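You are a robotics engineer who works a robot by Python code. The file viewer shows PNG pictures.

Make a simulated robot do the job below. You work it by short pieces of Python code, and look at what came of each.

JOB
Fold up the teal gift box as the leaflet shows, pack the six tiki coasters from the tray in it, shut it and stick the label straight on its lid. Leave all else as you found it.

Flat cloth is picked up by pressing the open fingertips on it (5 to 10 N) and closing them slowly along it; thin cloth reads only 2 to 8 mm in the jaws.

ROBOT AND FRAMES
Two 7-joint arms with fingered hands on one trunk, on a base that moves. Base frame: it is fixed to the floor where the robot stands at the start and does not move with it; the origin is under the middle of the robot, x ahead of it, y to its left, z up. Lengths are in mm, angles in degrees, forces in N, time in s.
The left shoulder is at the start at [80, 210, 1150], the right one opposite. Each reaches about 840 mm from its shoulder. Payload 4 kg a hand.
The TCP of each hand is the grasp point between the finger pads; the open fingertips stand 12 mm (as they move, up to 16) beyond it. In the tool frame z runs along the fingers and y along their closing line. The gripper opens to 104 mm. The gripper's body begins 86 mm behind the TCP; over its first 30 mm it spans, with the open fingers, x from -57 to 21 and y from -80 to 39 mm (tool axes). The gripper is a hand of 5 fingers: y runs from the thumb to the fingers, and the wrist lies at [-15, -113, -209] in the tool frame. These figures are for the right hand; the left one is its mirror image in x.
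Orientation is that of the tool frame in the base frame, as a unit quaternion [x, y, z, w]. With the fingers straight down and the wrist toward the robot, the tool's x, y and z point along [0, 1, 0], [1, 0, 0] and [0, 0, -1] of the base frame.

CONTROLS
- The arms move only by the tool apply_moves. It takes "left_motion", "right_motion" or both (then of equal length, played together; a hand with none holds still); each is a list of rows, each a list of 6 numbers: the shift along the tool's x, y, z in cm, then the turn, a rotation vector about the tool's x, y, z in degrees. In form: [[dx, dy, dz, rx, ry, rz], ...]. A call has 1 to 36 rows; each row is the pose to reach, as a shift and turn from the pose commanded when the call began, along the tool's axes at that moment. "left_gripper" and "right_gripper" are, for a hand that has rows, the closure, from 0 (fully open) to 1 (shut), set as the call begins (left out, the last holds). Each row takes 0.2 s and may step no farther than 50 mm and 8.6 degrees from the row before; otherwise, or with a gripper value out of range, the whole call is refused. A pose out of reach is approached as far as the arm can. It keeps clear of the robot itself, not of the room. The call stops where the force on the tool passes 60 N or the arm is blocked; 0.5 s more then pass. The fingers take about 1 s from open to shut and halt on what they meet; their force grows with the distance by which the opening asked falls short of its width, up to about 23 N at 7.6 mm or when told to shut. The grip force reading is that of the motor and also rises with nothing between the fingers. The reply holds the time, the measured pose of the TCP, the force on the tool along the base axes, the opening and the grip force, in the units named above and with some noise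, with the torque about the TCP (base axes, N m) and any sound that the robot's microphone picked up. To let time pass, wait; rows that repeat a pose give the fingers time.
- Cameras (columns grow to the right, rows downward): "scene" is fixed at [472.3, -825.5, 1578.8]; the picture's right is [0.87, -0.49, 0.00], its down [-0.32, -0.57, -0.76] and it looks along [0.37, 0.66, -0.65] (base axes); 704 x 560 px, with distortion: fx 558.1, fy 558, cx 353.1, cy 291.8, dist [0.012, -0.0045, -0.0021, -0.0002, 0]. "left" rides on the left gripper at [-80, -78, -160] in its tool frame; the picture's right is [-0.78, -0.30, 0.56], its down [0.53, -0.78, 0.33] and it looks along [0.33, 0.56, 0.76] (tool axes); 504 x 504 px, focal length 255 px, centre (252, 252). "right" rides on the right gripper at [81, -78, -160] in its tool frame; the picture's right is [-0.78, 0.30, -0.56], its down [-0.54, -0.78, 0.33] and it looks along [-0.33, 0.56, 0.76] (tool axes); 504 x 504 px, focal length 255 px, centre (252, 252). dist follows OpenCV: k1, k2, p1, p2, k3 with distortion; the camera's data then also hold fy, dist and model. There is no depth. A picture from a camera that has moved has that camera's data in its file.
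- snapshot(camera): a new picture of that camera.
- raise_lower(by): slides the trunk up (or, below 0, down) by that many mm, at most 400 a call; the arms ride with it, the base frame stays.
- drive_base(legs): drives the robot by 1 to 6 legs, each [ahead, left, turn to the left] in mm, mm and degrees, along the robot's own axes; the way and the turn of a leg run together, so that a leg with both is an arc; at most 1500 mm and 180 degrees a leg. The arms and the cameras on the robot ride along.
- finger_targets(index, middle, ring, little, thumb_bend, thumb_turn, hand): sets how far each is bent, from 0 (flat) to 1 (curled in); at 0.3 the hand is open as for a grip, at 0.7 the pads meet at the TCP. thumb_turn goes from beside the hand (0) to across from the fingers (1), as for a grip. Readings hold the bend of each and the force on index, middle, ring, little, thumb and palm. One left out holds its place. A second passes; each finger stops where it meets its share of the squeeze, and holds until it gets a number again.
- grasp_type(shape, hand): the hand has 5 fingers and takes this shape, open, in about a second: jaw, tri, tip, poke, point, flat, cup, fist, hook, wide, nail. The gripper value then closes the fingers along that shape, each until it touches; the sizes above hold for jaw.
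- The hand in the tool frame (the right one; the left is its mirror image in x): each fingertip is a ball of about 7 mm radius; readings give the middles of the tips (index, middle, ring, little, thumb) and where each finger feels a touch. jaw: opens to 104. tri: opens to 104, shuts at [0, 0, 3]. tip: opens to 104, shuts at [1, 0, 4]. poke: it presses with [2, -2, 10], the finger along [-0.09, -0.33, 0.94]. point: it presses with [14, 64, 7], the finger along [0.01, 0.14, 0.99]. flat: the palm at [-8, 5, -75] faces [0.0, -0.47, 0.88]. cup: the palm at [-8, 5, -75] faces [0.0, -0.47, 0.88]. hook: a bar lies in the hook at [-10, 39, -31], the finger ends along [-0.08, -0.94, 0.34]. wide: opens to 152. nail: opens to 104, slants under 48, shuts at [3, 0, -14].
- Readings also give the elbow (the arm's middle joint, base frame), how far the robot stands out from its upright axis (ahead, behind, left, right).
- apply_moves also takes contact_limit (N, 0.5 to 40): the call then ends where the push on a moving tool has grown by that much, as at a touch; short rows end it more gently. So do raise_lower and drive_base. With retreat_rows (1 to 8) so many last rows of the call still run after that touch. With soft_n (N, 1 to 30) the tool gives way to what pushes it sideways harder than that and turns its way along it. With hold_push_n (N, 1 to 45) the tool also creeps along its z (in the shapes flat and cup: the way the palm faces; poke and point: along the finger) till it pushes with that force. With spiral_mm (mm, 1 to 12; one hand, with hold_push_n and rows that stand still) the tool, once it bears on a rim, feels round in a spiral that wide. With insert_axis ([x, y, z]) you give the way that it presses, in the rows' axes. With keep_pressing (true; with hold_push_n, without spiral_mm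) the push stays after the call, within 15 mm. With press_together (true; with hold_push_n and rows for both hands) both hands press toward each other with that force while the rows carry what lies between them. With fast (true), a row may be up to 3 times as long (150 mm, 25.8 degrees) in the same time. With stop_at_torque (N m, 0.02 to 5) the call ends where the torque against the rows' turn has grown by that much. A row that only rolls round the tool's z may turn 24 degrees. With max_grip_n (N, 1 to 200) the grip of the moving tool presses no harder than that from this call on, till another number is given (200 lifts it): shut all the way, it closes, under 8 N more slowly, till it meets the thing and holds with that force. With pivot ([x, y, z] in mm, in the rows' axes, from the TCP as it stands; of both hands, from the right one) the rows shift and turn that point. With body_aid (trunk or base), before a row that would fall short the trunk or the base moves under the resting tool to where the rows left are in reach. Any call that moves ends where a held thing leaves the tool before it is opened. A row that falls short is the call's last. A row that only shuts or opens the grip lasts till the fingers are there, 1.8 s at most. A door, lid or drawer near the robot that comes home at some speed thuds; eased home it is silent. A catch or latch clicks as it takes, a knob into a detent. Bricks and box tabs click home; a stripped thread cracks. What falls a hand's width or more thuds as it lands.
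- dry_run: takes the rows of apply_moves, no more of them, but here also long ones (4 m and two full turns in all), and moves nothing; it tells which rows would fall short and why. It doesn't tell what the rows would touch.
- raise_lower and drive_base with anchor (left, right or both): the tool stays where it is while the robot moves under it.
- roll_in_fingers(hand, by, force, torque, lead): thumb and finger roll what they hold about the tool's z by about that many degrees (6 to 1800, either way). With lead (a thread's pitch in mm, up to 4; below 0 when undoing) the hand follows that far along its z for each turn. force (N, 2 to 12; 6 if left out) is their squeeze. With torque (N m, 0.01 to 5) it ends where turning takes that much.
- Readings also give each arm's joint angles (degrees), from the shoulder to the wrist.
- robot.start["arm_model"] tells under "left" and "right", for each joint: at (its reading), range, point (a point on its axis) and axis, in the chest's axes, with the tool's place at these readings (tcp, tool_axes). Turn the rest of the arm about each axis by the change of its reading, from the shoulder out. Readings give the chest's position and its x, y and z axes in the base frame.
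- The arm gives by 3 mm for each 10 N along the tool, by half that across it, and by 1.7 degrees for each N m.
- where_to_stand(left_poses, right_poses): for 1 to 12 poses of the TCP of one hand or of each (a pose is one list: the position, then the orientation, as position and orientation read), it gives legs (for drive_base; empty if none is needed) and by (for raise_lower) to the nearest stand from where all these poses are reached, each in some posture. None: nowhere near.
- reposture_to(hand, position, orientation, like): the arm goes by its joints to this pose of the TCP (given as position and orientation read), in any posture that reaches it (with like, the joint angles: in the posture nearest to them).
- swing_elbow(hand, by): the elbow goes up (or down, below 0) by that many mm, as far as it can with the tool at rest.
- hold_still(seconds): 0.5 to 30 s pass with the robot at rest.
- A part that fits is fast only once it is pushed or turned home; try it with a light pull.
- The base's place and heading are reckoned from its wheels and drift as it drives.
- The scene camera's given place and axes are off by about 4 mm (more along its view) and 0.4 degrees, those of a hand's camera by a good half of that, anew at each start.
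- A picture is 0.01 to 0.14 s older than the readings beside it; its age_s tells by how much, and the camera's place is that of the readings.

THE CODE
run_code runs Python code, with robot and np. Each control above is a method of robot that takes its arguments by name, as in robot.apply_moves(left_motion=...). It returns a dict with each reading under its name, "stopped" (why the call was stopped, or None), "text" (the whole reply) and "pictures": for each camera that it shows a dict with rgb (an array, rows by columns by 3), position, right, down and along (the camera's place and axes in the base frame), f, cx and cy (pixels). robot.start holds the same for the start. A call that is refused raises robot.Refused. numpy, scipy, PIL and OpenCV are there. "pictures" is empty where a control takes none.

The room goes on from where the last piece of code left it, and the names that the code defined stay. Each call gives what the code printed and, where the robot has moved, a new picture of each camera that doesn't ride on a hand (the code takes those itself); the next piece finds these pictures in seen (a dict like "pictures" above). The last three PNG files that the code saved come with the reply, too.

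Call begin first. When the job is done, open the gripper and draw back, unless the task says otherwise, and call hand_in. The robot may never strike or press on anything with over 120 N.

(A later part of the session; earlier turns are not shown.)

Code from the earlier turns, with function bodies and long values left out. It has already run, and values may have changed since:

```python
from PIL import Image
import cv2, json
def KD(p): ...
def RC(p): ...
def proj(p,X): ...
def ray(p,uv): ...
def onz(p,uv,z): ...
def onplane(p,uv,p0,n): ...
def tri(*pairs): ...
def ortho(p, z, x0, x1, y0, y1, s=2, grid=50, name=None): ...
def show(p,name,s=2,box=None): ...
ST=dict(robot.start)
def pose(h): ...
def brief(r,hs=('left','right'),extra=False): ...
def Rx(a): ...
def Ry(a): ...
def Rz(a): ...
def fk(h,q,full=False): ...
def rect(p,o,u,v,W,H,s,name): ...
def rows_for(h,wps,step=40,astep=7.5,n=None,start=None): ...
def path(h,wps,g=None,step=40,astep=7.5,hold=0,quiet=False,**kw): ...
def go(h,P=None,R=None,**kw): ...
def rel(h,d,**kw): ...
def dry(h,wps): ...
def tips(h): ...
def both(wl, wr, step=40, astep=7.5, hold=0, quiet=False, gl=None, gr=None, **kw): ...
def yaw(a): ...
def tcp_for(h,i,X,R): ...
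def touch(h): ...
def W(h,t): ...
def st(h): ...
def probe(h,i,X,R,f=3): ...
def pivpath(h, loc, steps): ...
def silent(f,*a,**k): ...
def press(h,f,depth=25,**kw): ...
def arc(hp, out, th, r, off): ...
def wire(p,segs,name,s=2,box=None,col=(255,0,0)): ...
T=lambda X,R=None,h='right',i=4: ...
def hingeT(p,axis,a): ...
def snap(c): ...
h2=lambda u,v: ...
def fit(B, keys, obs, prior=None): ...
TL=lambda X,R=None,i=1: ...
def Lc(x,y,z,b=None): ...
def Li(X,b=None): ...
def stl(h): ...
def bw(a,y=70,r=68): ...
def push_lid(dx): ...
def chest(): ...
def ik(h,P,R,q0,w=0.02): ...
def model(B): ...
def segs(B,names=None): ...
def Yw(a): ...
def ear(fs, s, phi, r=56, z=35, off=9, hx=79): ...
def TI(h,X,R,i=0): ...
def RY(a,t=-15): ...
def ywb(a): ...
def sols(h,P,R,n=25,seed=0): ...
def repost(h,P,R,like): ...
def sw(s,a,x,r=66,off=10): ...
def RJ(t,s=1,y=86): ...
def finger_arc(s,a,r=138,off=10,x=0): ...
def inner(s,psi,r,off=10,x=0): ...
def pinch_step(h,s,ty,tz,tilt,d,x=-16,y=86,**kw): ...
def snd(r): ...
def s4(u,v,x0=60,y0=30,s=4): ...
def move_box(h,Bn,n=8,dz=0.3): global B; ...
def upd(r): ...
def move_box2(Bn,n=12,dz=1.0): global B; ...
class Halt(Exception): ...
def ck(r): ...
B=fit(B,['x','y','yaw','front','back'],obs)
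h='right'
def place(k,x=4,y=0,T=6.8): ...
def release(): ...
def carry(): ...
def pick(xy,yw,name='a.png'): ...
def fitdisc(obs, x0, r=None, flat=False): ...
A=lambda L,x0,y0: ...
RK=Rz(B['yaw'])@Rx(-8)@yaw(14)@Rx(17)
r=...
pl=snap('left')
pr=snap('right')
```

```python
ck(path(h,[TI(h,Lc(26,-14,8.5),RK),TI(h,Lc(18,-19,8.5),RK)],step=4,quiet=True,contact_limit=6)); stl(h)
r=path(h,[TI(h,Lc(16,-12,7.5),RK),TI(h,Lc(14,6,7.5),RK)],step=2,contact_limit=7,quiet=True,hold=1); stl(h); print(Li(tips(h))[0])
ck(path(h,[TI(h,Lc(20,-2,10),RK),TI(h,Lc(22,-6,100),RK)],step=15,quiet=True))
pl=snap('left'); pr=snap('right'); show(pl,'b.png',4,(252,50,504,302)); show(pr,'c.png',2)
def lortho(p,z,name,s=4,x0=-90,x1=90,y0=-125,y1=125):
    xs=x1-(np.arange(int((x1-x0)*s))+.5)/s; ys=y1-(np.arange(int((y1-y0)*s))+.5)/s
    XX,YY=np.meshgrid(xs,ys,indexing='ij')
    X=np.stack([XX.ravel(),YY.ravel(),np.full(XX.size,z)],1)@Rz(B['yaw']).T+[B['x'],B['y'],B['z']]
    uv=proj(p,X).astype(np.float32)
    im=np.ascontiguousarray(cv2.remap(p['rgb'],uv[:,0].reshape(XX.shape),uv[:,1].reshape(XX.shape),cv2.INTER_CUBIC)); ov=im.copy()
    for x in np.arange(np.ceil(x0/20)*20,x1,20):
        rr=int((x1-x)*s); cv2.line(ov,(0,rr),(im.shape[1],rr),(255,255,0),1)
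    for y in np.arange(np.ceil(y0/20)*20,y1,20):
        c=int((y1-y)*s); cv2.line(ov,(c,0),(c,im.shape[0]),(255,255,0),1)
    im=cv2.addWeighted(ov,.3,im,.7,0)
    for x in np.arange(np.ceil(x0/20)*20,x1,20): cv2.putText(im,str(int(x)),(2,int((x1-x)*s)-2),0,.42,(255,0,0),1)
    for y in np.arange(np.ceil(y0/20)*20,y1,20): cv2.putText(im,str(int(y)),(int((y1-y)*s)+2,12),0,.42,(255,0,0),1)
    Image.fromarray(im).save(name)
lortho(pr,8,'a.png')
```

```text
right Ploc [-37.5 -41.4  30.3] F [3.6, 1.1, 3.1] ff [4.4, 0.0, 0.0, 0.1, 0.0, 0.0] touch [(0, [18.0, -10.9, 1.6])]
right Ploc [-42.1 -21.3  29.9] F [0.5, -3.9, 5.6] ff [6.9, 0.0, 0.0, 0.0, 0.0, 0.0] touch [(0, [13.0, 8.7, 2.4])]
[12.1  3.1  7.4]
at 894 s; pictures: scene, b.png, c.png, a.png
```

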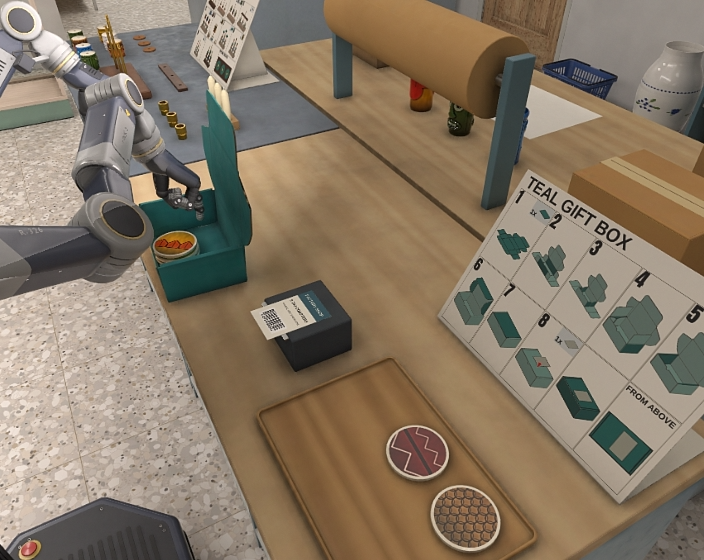

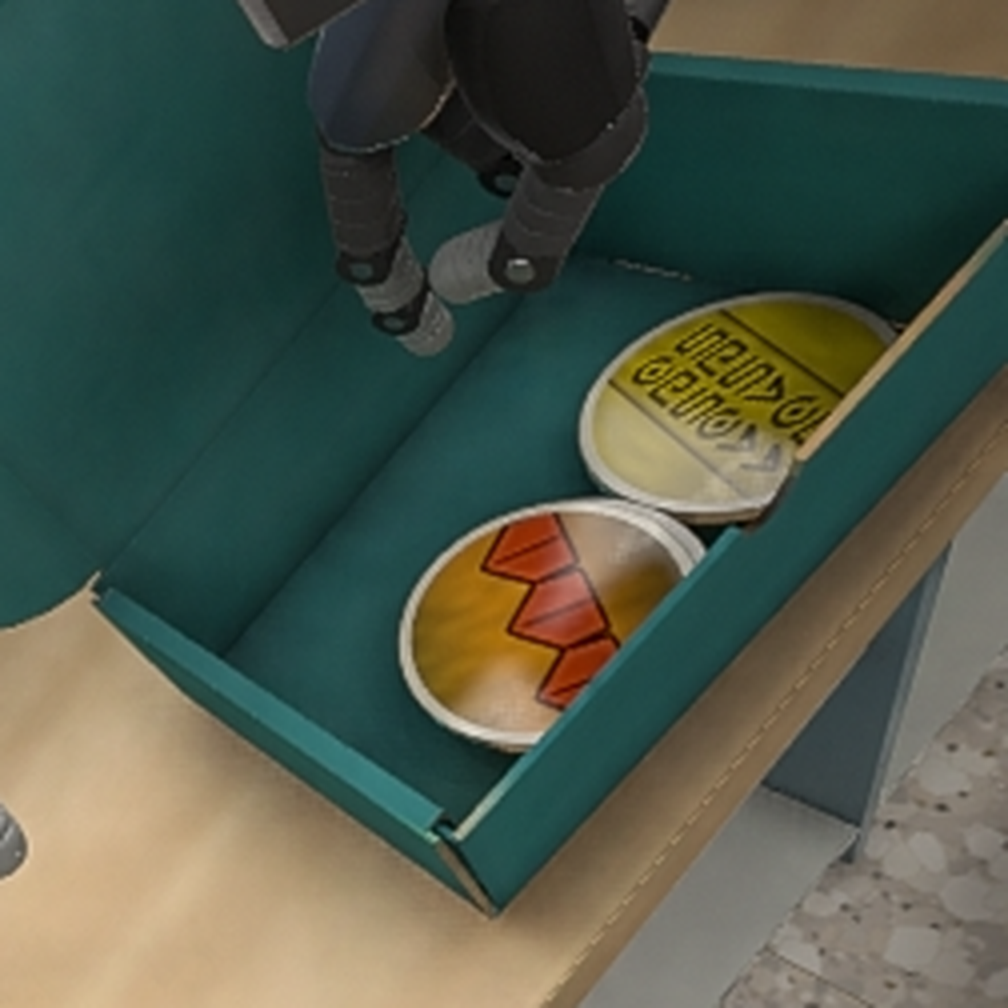

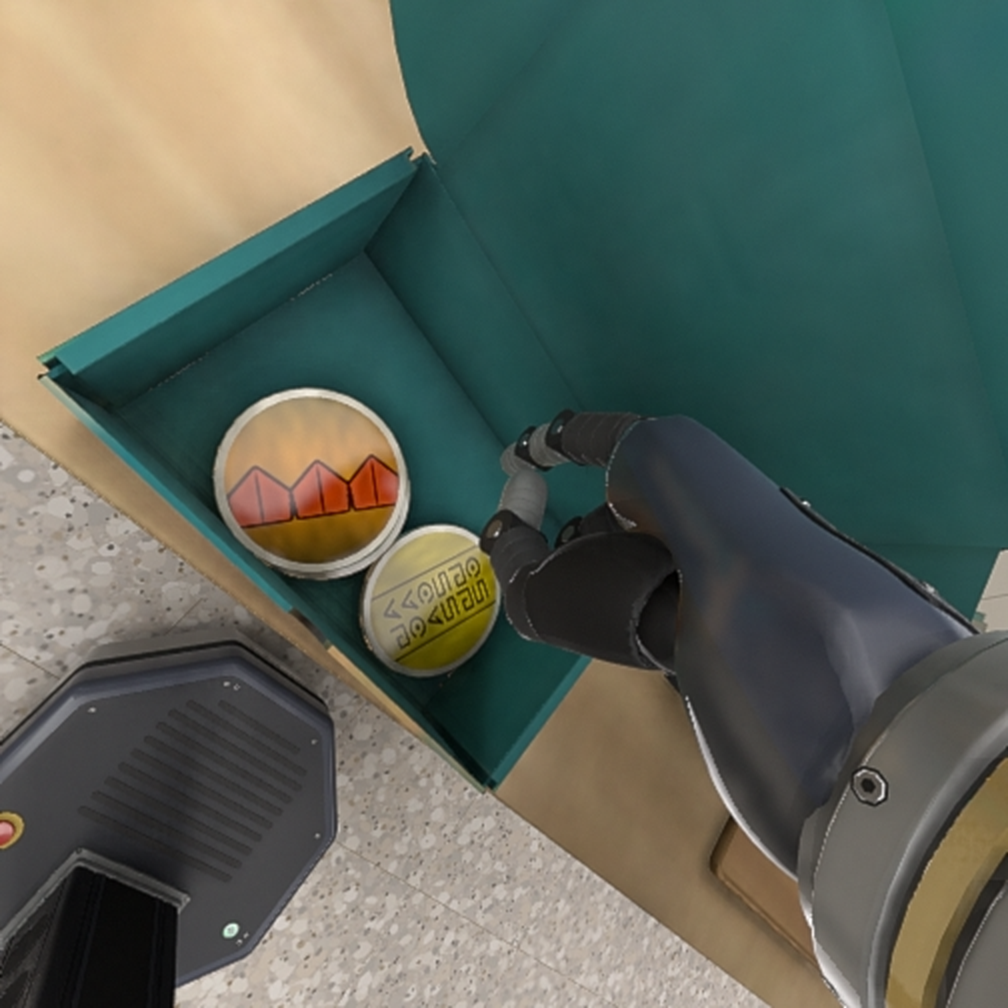

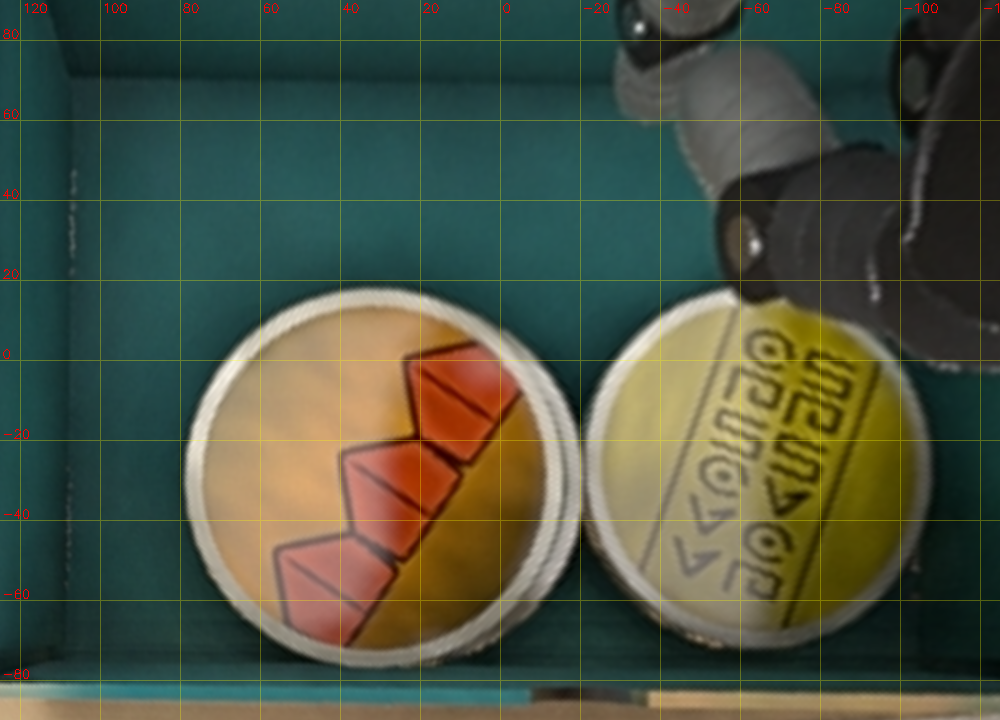

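```python
RK=Rz(B['yaw'])@Rx(-18)@yaw(14)@Rx(17)
ck(path(h,[TI(h,Lc(0,-35,105),RK),TI(h,Lc(-8,-50,90),RK)],step=15,astep=4,quiet=True,contact_limit=3))
ck(path(h,[TI(h,Lc(-8,-55,26),RK)],step=5,quiet=True,contact_limit=3)); stl(h); print(Li(tips(h)))
r=silent(path,h,[TI(h,Lc(-8,-55,10),RK)],step=2,quiet=True,contact_limit=3); stl(h); print(Li(tips(h))[0])
pl=snap('left'); show(pl,'a.png',4,(252,50,504,302))
```

```text
right Ploc [-61.2 -75.7  51.2] F [-0.8, 0.1, 0.2] ff [0.0, 0.0, 0.0, 0.1, 0.1, 0.1] touch []
[[ -7.4 -54.9  24.5]
 [-49.6 -64.1 108.1]
 [-45.2 -77.6 116.8]
 [-41.8 -86.5 124.3]
 [-30.2 -45.7  59.6]]
right Ploc [-60.6 -73.8  45.2] F [-0.9, 0.3, 1.9] ff [1.5, 0.0, 0.0, 0.0, 0.1, 0.0] touch [(0, [-2.4, -50.2, 11.7])]
[ -6.6 -52.9  18.8]
at 902 s; pictures: scene, a.png
```

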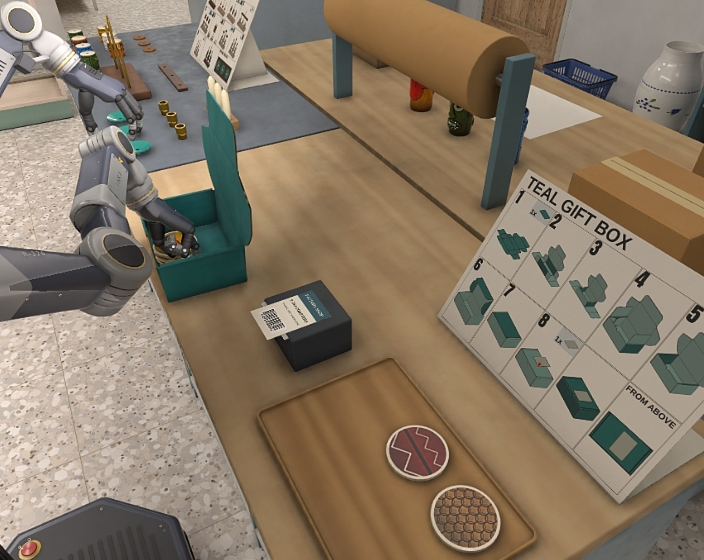

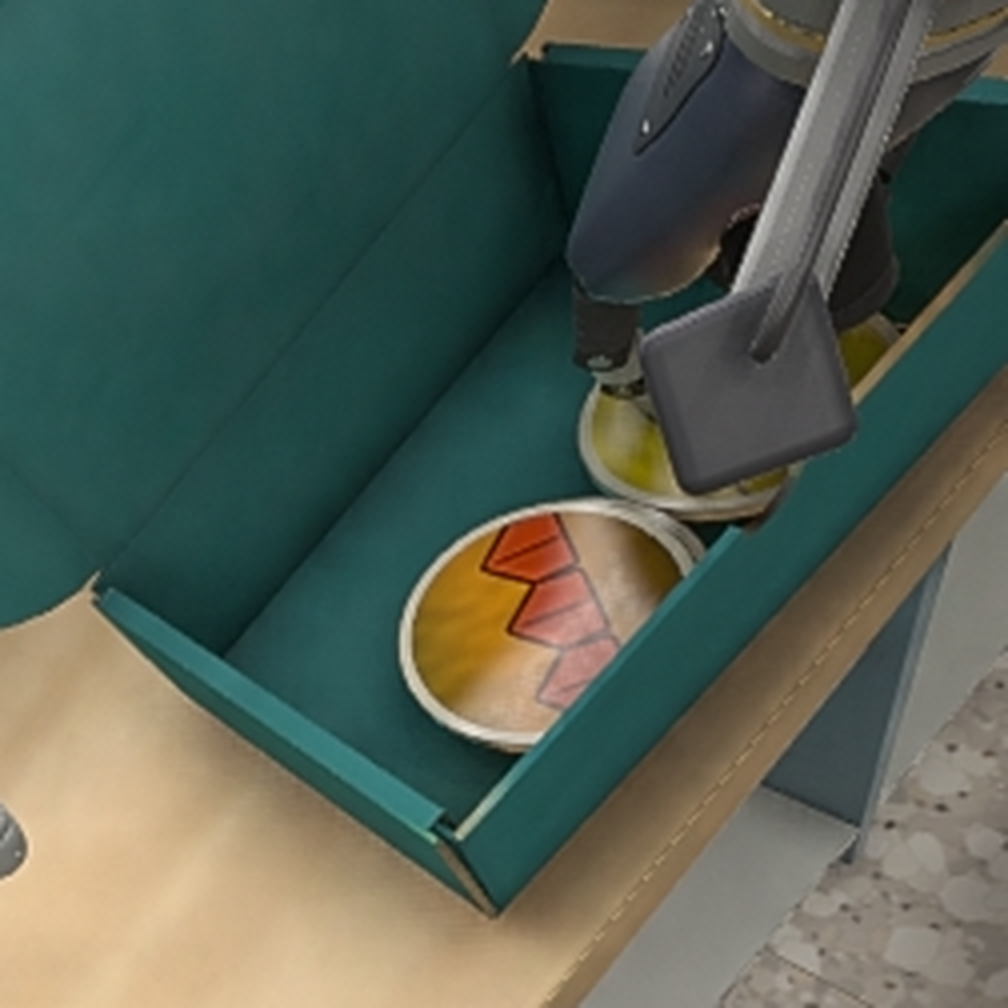

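```python
P0,R0=pose(h); d=Rz(B['yaw'])@np.array([38,3,0.])
r=path(h,[(P0+d*0.01,None),(P0+d*0.02,None),(P0+d*0.03,None),(P0+d,None)],step=2.5,hold=1,hold_push_n=4.5,insert_axis=[float(v) for v in R0.T@np.array([0,0,-1.])],quiet=True); stl(h); print(Li(tips(h))[0])
X=Li(tips(h))[0]
ck(path(h,[TI(h,Lc(X[0],X[1],X[2]+15),RK),TI(h,Lc(20,-10,105),RK)],step=15,quiet=True))
pl=snap('left'); pr=snap('right'); show(pl,'b.png',4,(252,50,504,302)); lortho(pr,7.3,'a.png')
```

```text
right Ploc [-23.5 -69.7  33.6] F [-2.6, -1.0, 5.5] ff [4.8, 0.1, 0.0, 0.0, 0.1, 0.0] touch [(0, [32.3, -46.3, 0.3])]
[ 29.  -50.    7.8]
at 909 s; pictures: scene, b.png, a.png
```

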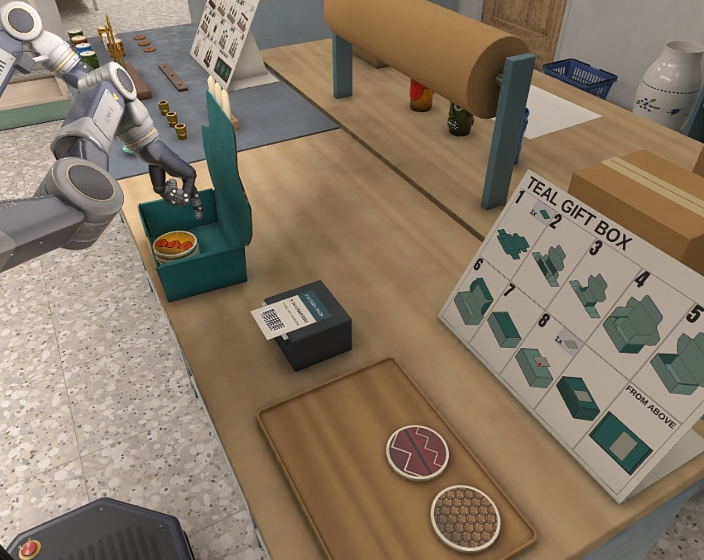

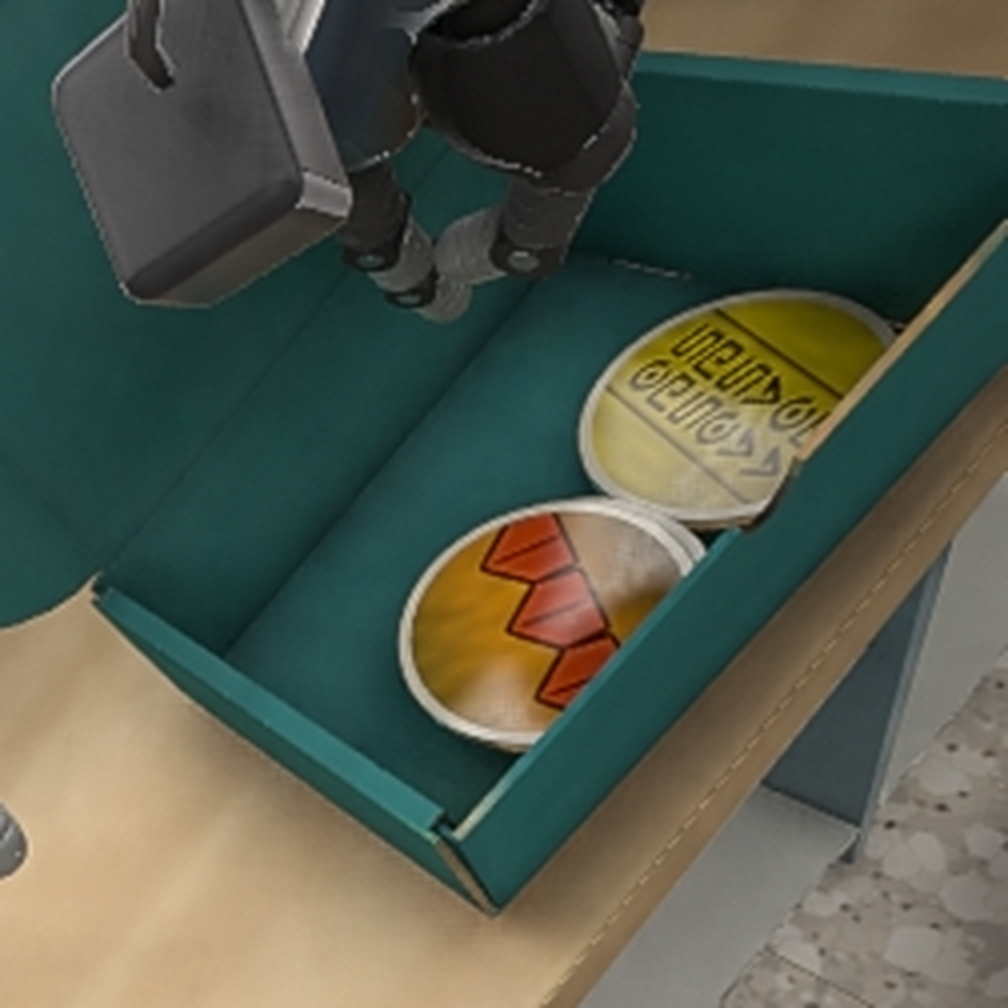

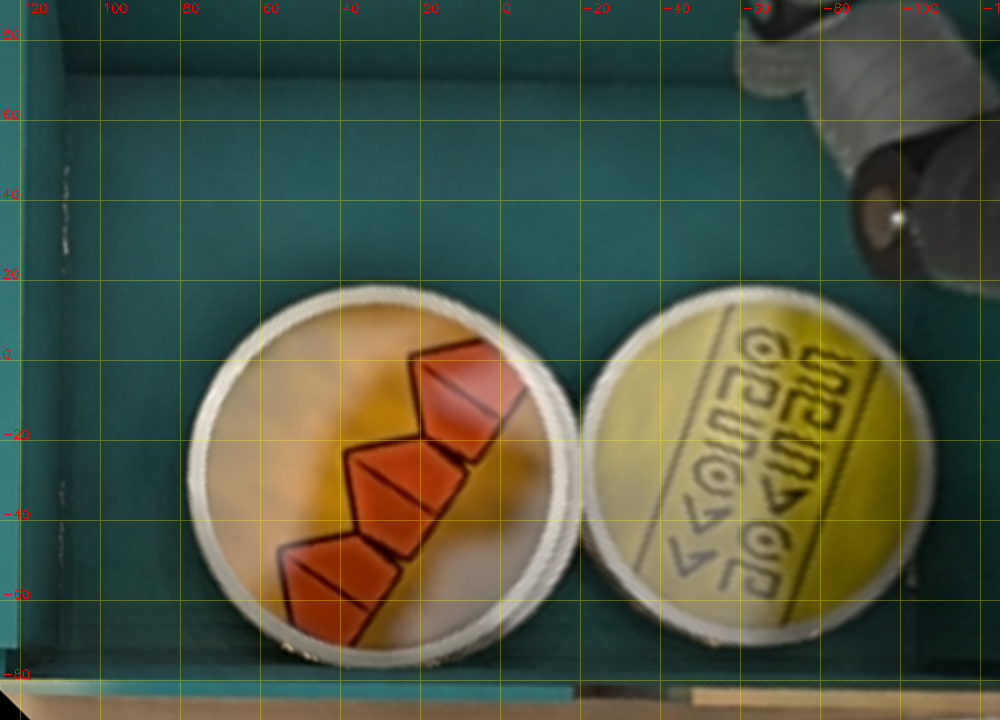

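```python
RK=Rz(B['yaw'])@Ry(5)@yaw(88)@Rx(14)
ck(path(h,[TI(h,Lc(-10,-20,115),Yw(45)@Rx(15)),TI(h,Lc(-61,-19,110),RK)],step=20,astep=6,quiet=True)); print(ST['right_joint angles'])
ck(path(h,[TI(h,Lc(-62,-19,30),RK)],step=8,quiet=True,contact_limit=3)); stl(h); print(Li(tips(h)))
pr=snap('right'); show(pr,'c.png',2)
r=silent(path,h,[TI(h,Lc(-62.5,-18,5),RK)],step=2,quiet=True,contact_limit=2.5); stl(h); print(Li(tips(h))[0])
pr=snap('right'); show(pr,'b.png',2)
```

```text
[-19.1, 60.6, -46.4, 65.0, 54.0, -89.4, -17.1]
right Ploc [-51.7 -79.1  43.7] F [-0.6, -0.4, -0.1] ff [0.1, 0.0, 0.1, 0.1, 0.0, 0.0] touch []
[[-64.6 -17.2  29.4]
 [-37.4 -72.8 100.8]
 [-20.9 -73.2 103.5]
 [ -9.4 -73.1 106.9]
 [-66.2 -43.1  64.1]]
right Ploc [-47.7 -80.6  21.6] F [0.3, 0.7, 0.3] ff [0.4, 0.0, 0.1, 0.0, 0.0, 0.0] touch []
[-60.3 -20.3   7.7]
at 919 s; pictures: scene, c.png, b.png
```

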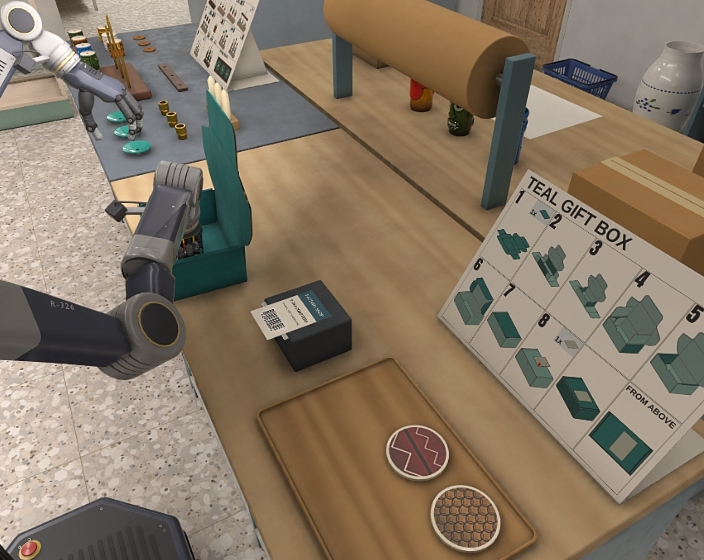

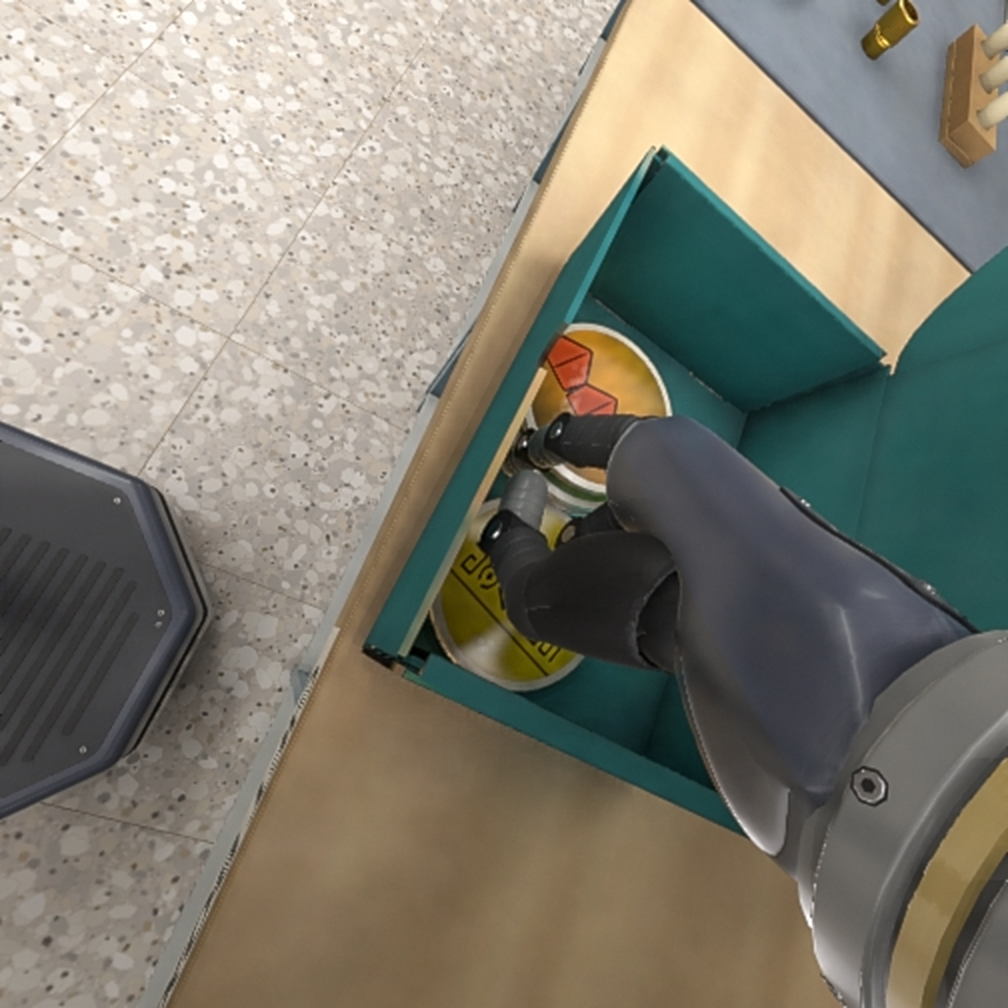

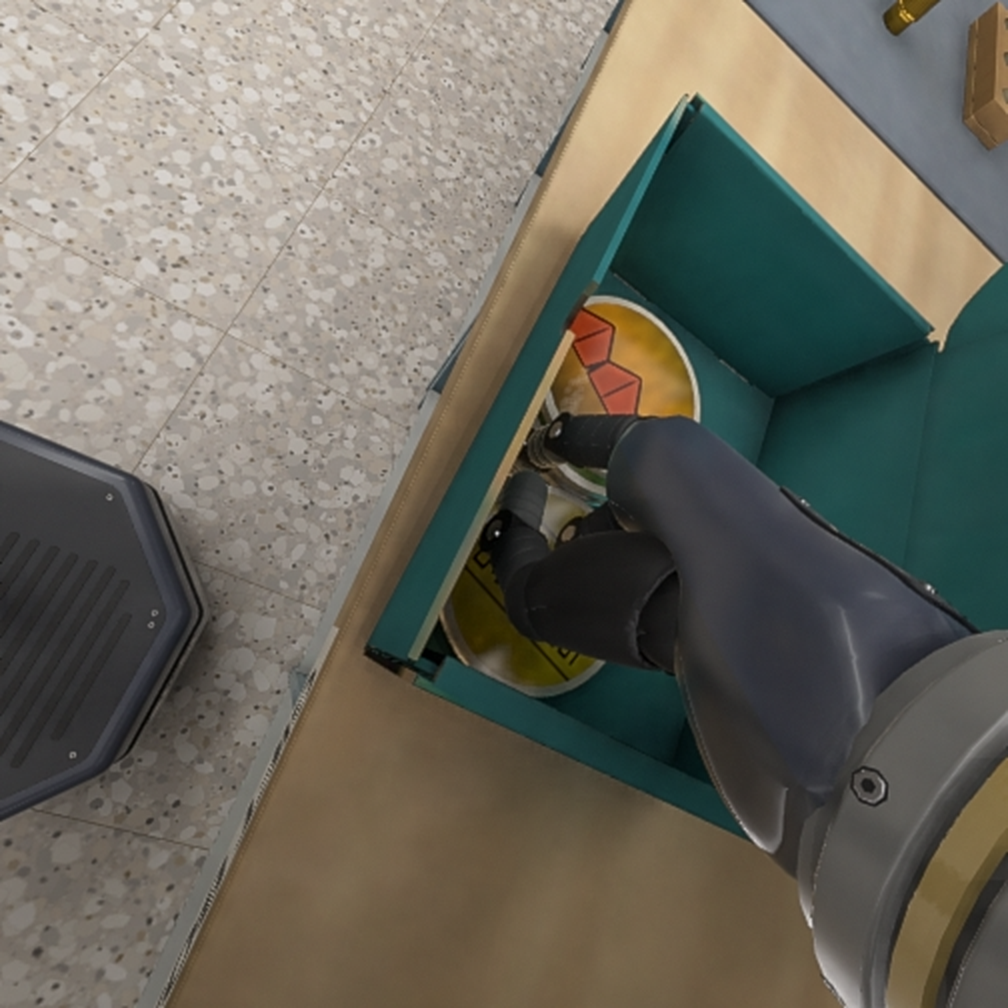

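```python
Z=7.0
r=path(h,[TI(h,Lc(-66,-16,Z+1),RK),TI(h,Lc(-65,-10,Z),RK),TI(h,Lc(-54,0,Z),RK),TI(h,Lc(-41,10,Z),RK)],step=2.5,contact_limit=9,quiet=True,hold=1); stl(h); print(Li(tips(h))[0])
X=Li(tips(h))[0]
ck(path(h,[TI(h,Lc(X[0]-6,X[1]-6,10),RK),TI(h,Lc(-50,-5,40),RK),TI(h,Lc(-20,-10,115),RK)],step=12,quiet=True))
pl=snap('left'); pr=snap('right'); show(pl,'b.png',4,(252,50,504,302)); lortho(pr,7.3,'a.png'); lortho(pr,22,'c.png')
```

```text
right Ploc [-30.5 -48.4  20.9] F [-1.7, -1.4, 3.0] ff [3.5, 0.0, 0.0, 0.0, 0.1, 0.0] touch [(0, [-40.8, 19.0, 2.2])]
[-43.8  11.9   7.3]
at 927 s; pictures: scene, b.png, a.png, c.png
```

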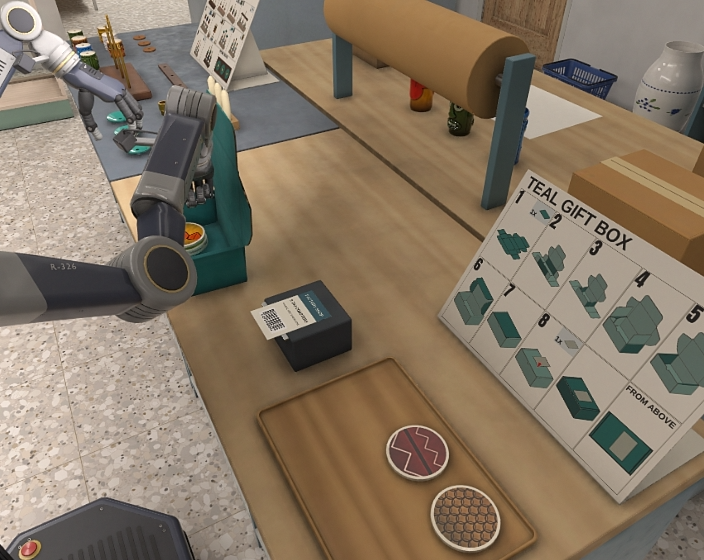

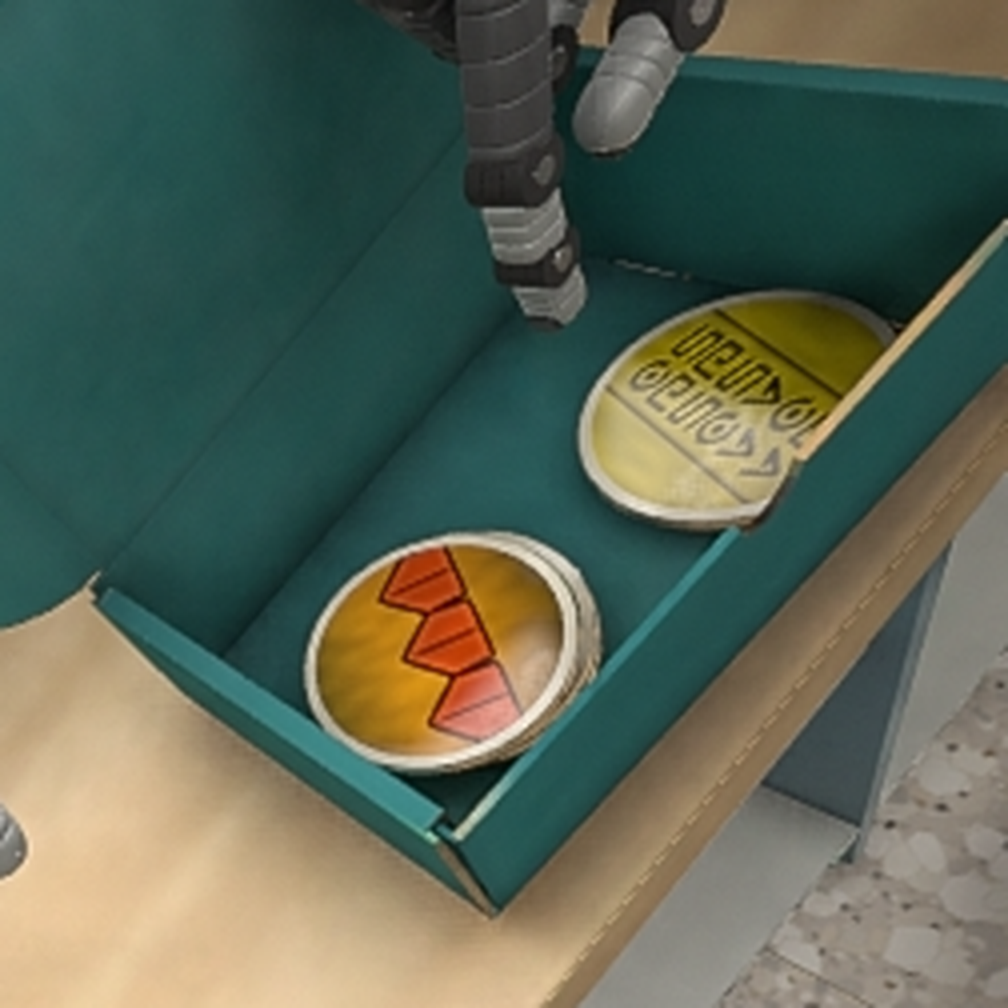

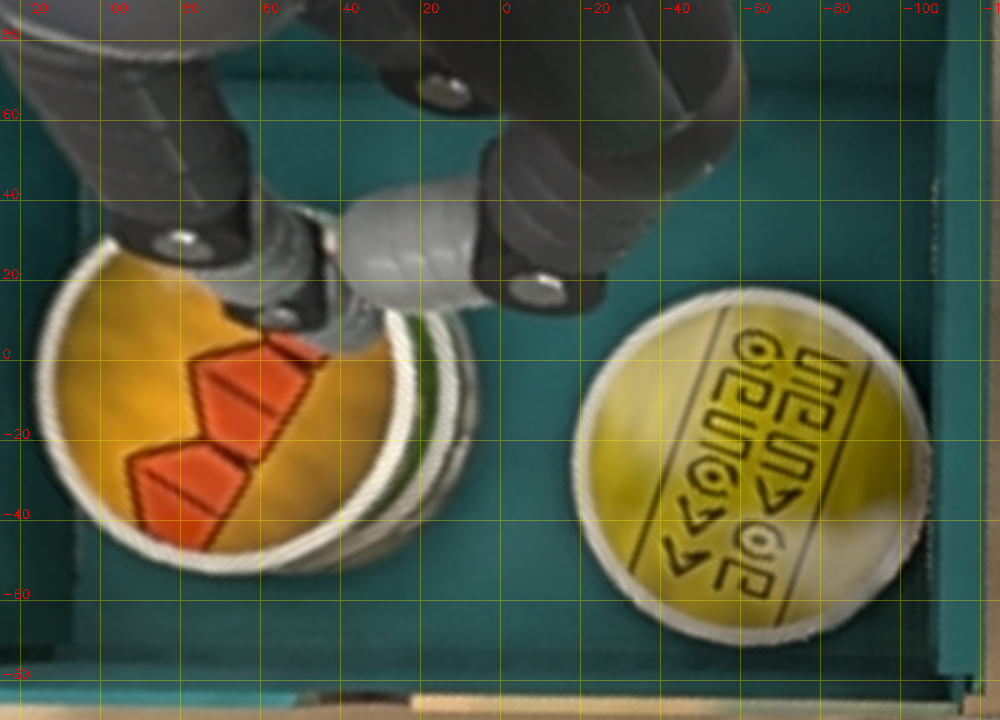

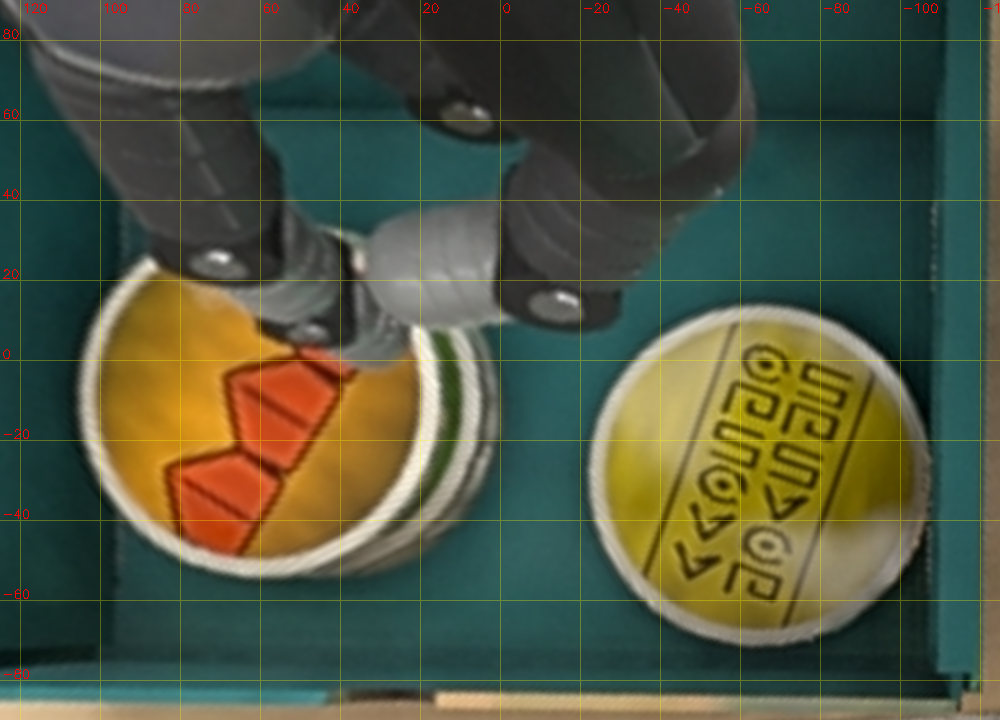

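```python
RK=Rz(B['yaw'])@Ry(4)@yaw(88)@Rx(7)
ck(path(h,[TI(h,Lc(-57,86,110),RK)],step=20,astep=6,quiet=True))
ck(path(h,[TI(h,Lc(-57,87,30),RK),TI(h,Lc(-57,87,9),RK)],step=8,quiet=True,contact_limit=3)); stl(h); print(Li(tips(h))[[0,4]])
r=path(h,[TI(h,Lc(-50,83,7.5),RK),TI(h,Lc(-38,73,7.5),RK)],step=2.5,contact_limit=8,quiet=True,hold=1); stl(h); print(Li(tips(h))[0])
X=Li(tips(h))[0]
ck(path(h,[TI(h,Lc(X[0]-8,X[1]+5,10),RK),TI(h,Lc(-48,78,45),RK)],step=10,quiet=True))
RK=Rz(B['yaw'])@Ry(5)@yaw(88)@Rx(16)
ck(path(h,[TI(h,Lc(-55,-20,50),RK),TI(h,Lc(-65,-24,30),RK),TI(h,Lc(-65,-24,9),RK)],step=8,quiet=True,contact_limit=3)); stl(h); print(Li(tips(h))[[0,4]])
r=path(h,[TI(h,Lc(-66,-29,7.2),RK),TI(h,Lc(-56,-33,7.2),RK),TI(h,Lc(-44,-36,7.2),RK)],step=2.5,contact_limit=8,quiet=True,hold=1); stl(h); print(Li(tips(h))[0])
X=Li(tips(h))[0]
ck(path(h,[TI(h,Lc(X[0]-8,X[1]+5,10),RK),TI(h,Lc(-48,-20,45),RK),TI(h,Lc(-20,30,135),RK)],step=15,quiet=True))
pl=snap('left'); pr=snap('right'); show(pl,'b.png',4,(252,50,504,302)); lortho(pr,8,'a.png'); lortho(pr,24,'c.png')
```

```text
right Ploc [-43.   26.9  15.9] F [-0.6, 0.3, 0.1] ff [0.0, 0.0, 0.1, 0.0, 0.0, 0.0] touch []
[[-55.   88.6   9.5]
 [-57.9  60.1  40.5]]
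right Ploc [-26.5   9.8  16.2] F [-1.6, 1.1, 0.0] ff [1.1, 0.1, 0.0, 0.1, 0.0, 0.0] touch [(0, [-32.5, 68.3, 9.6])]
[-38.2  71.7   9.3]
right Ploc [-51.1 -85.8  25.6] F [-0.6, -0.9, -0.3] ff [0.0, 0.0, 0.0, 0.1, 0.0, 0.0] touch []
[[-65.  -25.8   9.6]
 [-65.8 -49.3  45.1]]
right Ploc [-31.2 -93.7  24. ] F [-1.8, 0.7, 0.1] ff [1.7, 0.0, 0.0, 0.0, 0.0, 0.1] touch [(0, [-40.5, -38.4, 7.4])]
[-45.  -35.1   7.9]
at 948 s; pictures: scene, b.png, a.png, c.png
```

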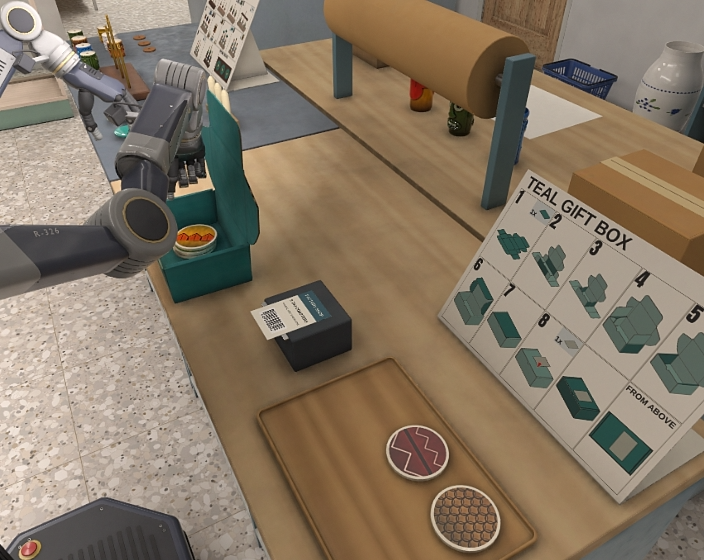

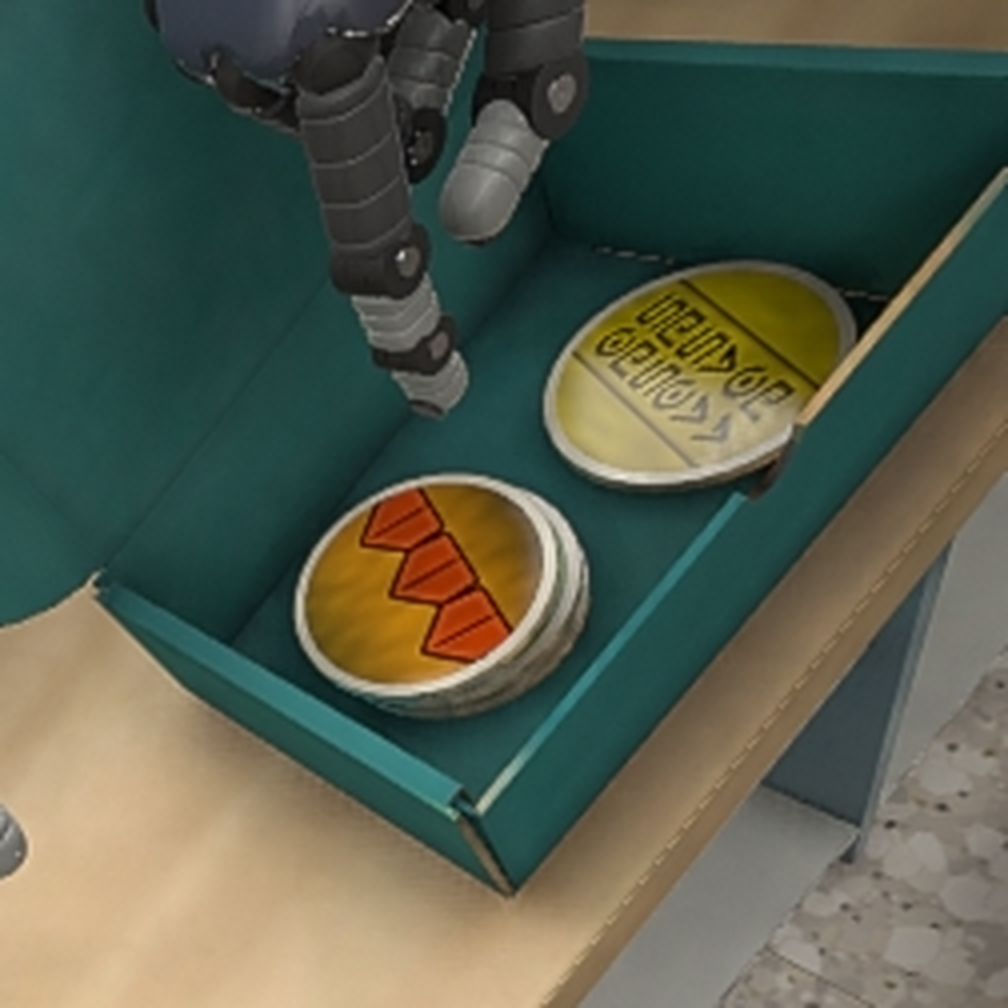

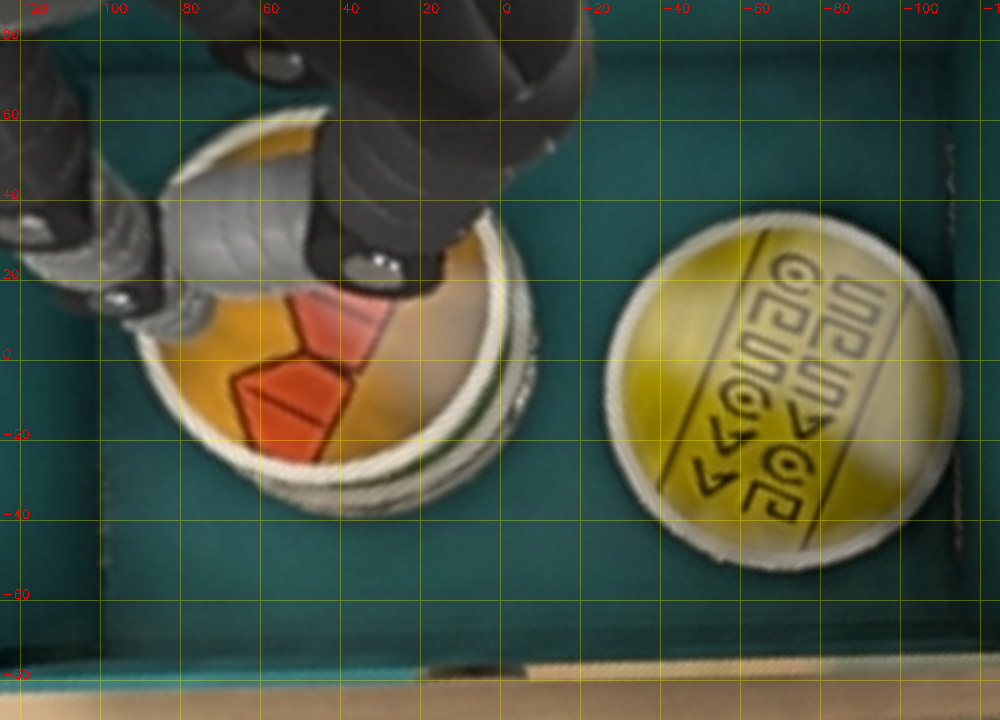

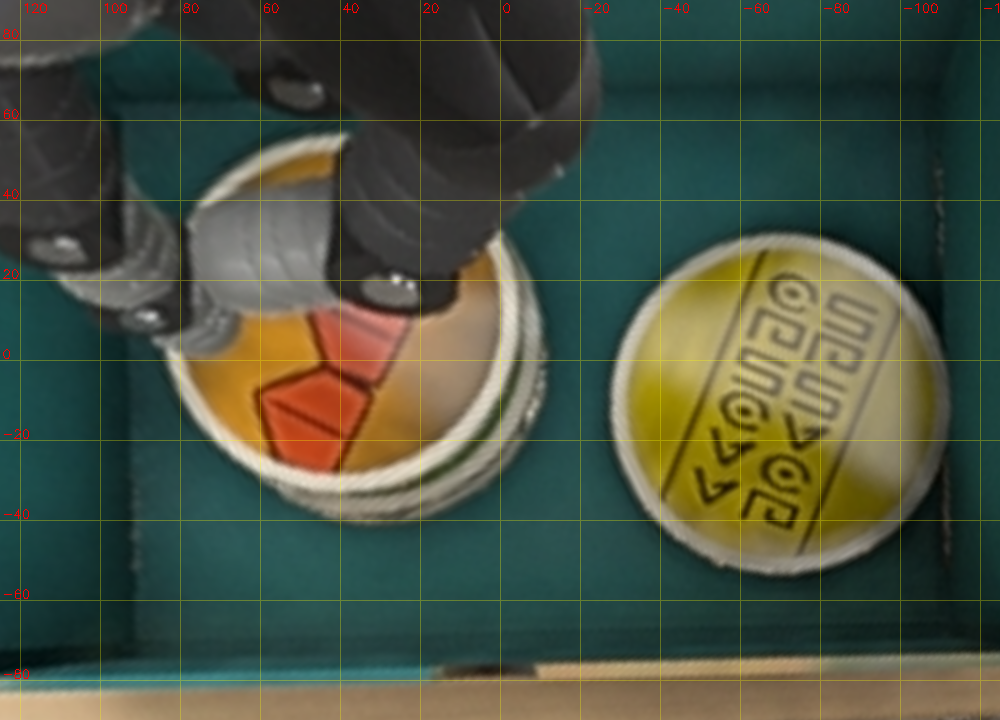

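```python
ck(path(h,[(Lc(-20,-30,150),Yw(40)@Rx(-1.2))],quiet=True))
r=upd(robot.grasp_type(shape='tri',hand=h))
ck(go(h,Lc(-12,-60,115),Yw(38)@Rx(-1.2),g=0.0,hold=5,quiet=True))
pl=snap('left'); pr=snap('right'); wire(pl,segs(B,['base','front','back','sideL','sideR']),'b.png',2); wire(pr,segs(B,['base','front','back','sideL','sideR']),'c.png',2)
```

```text
at 953 s; pictures: scene, b.png, c.png
```

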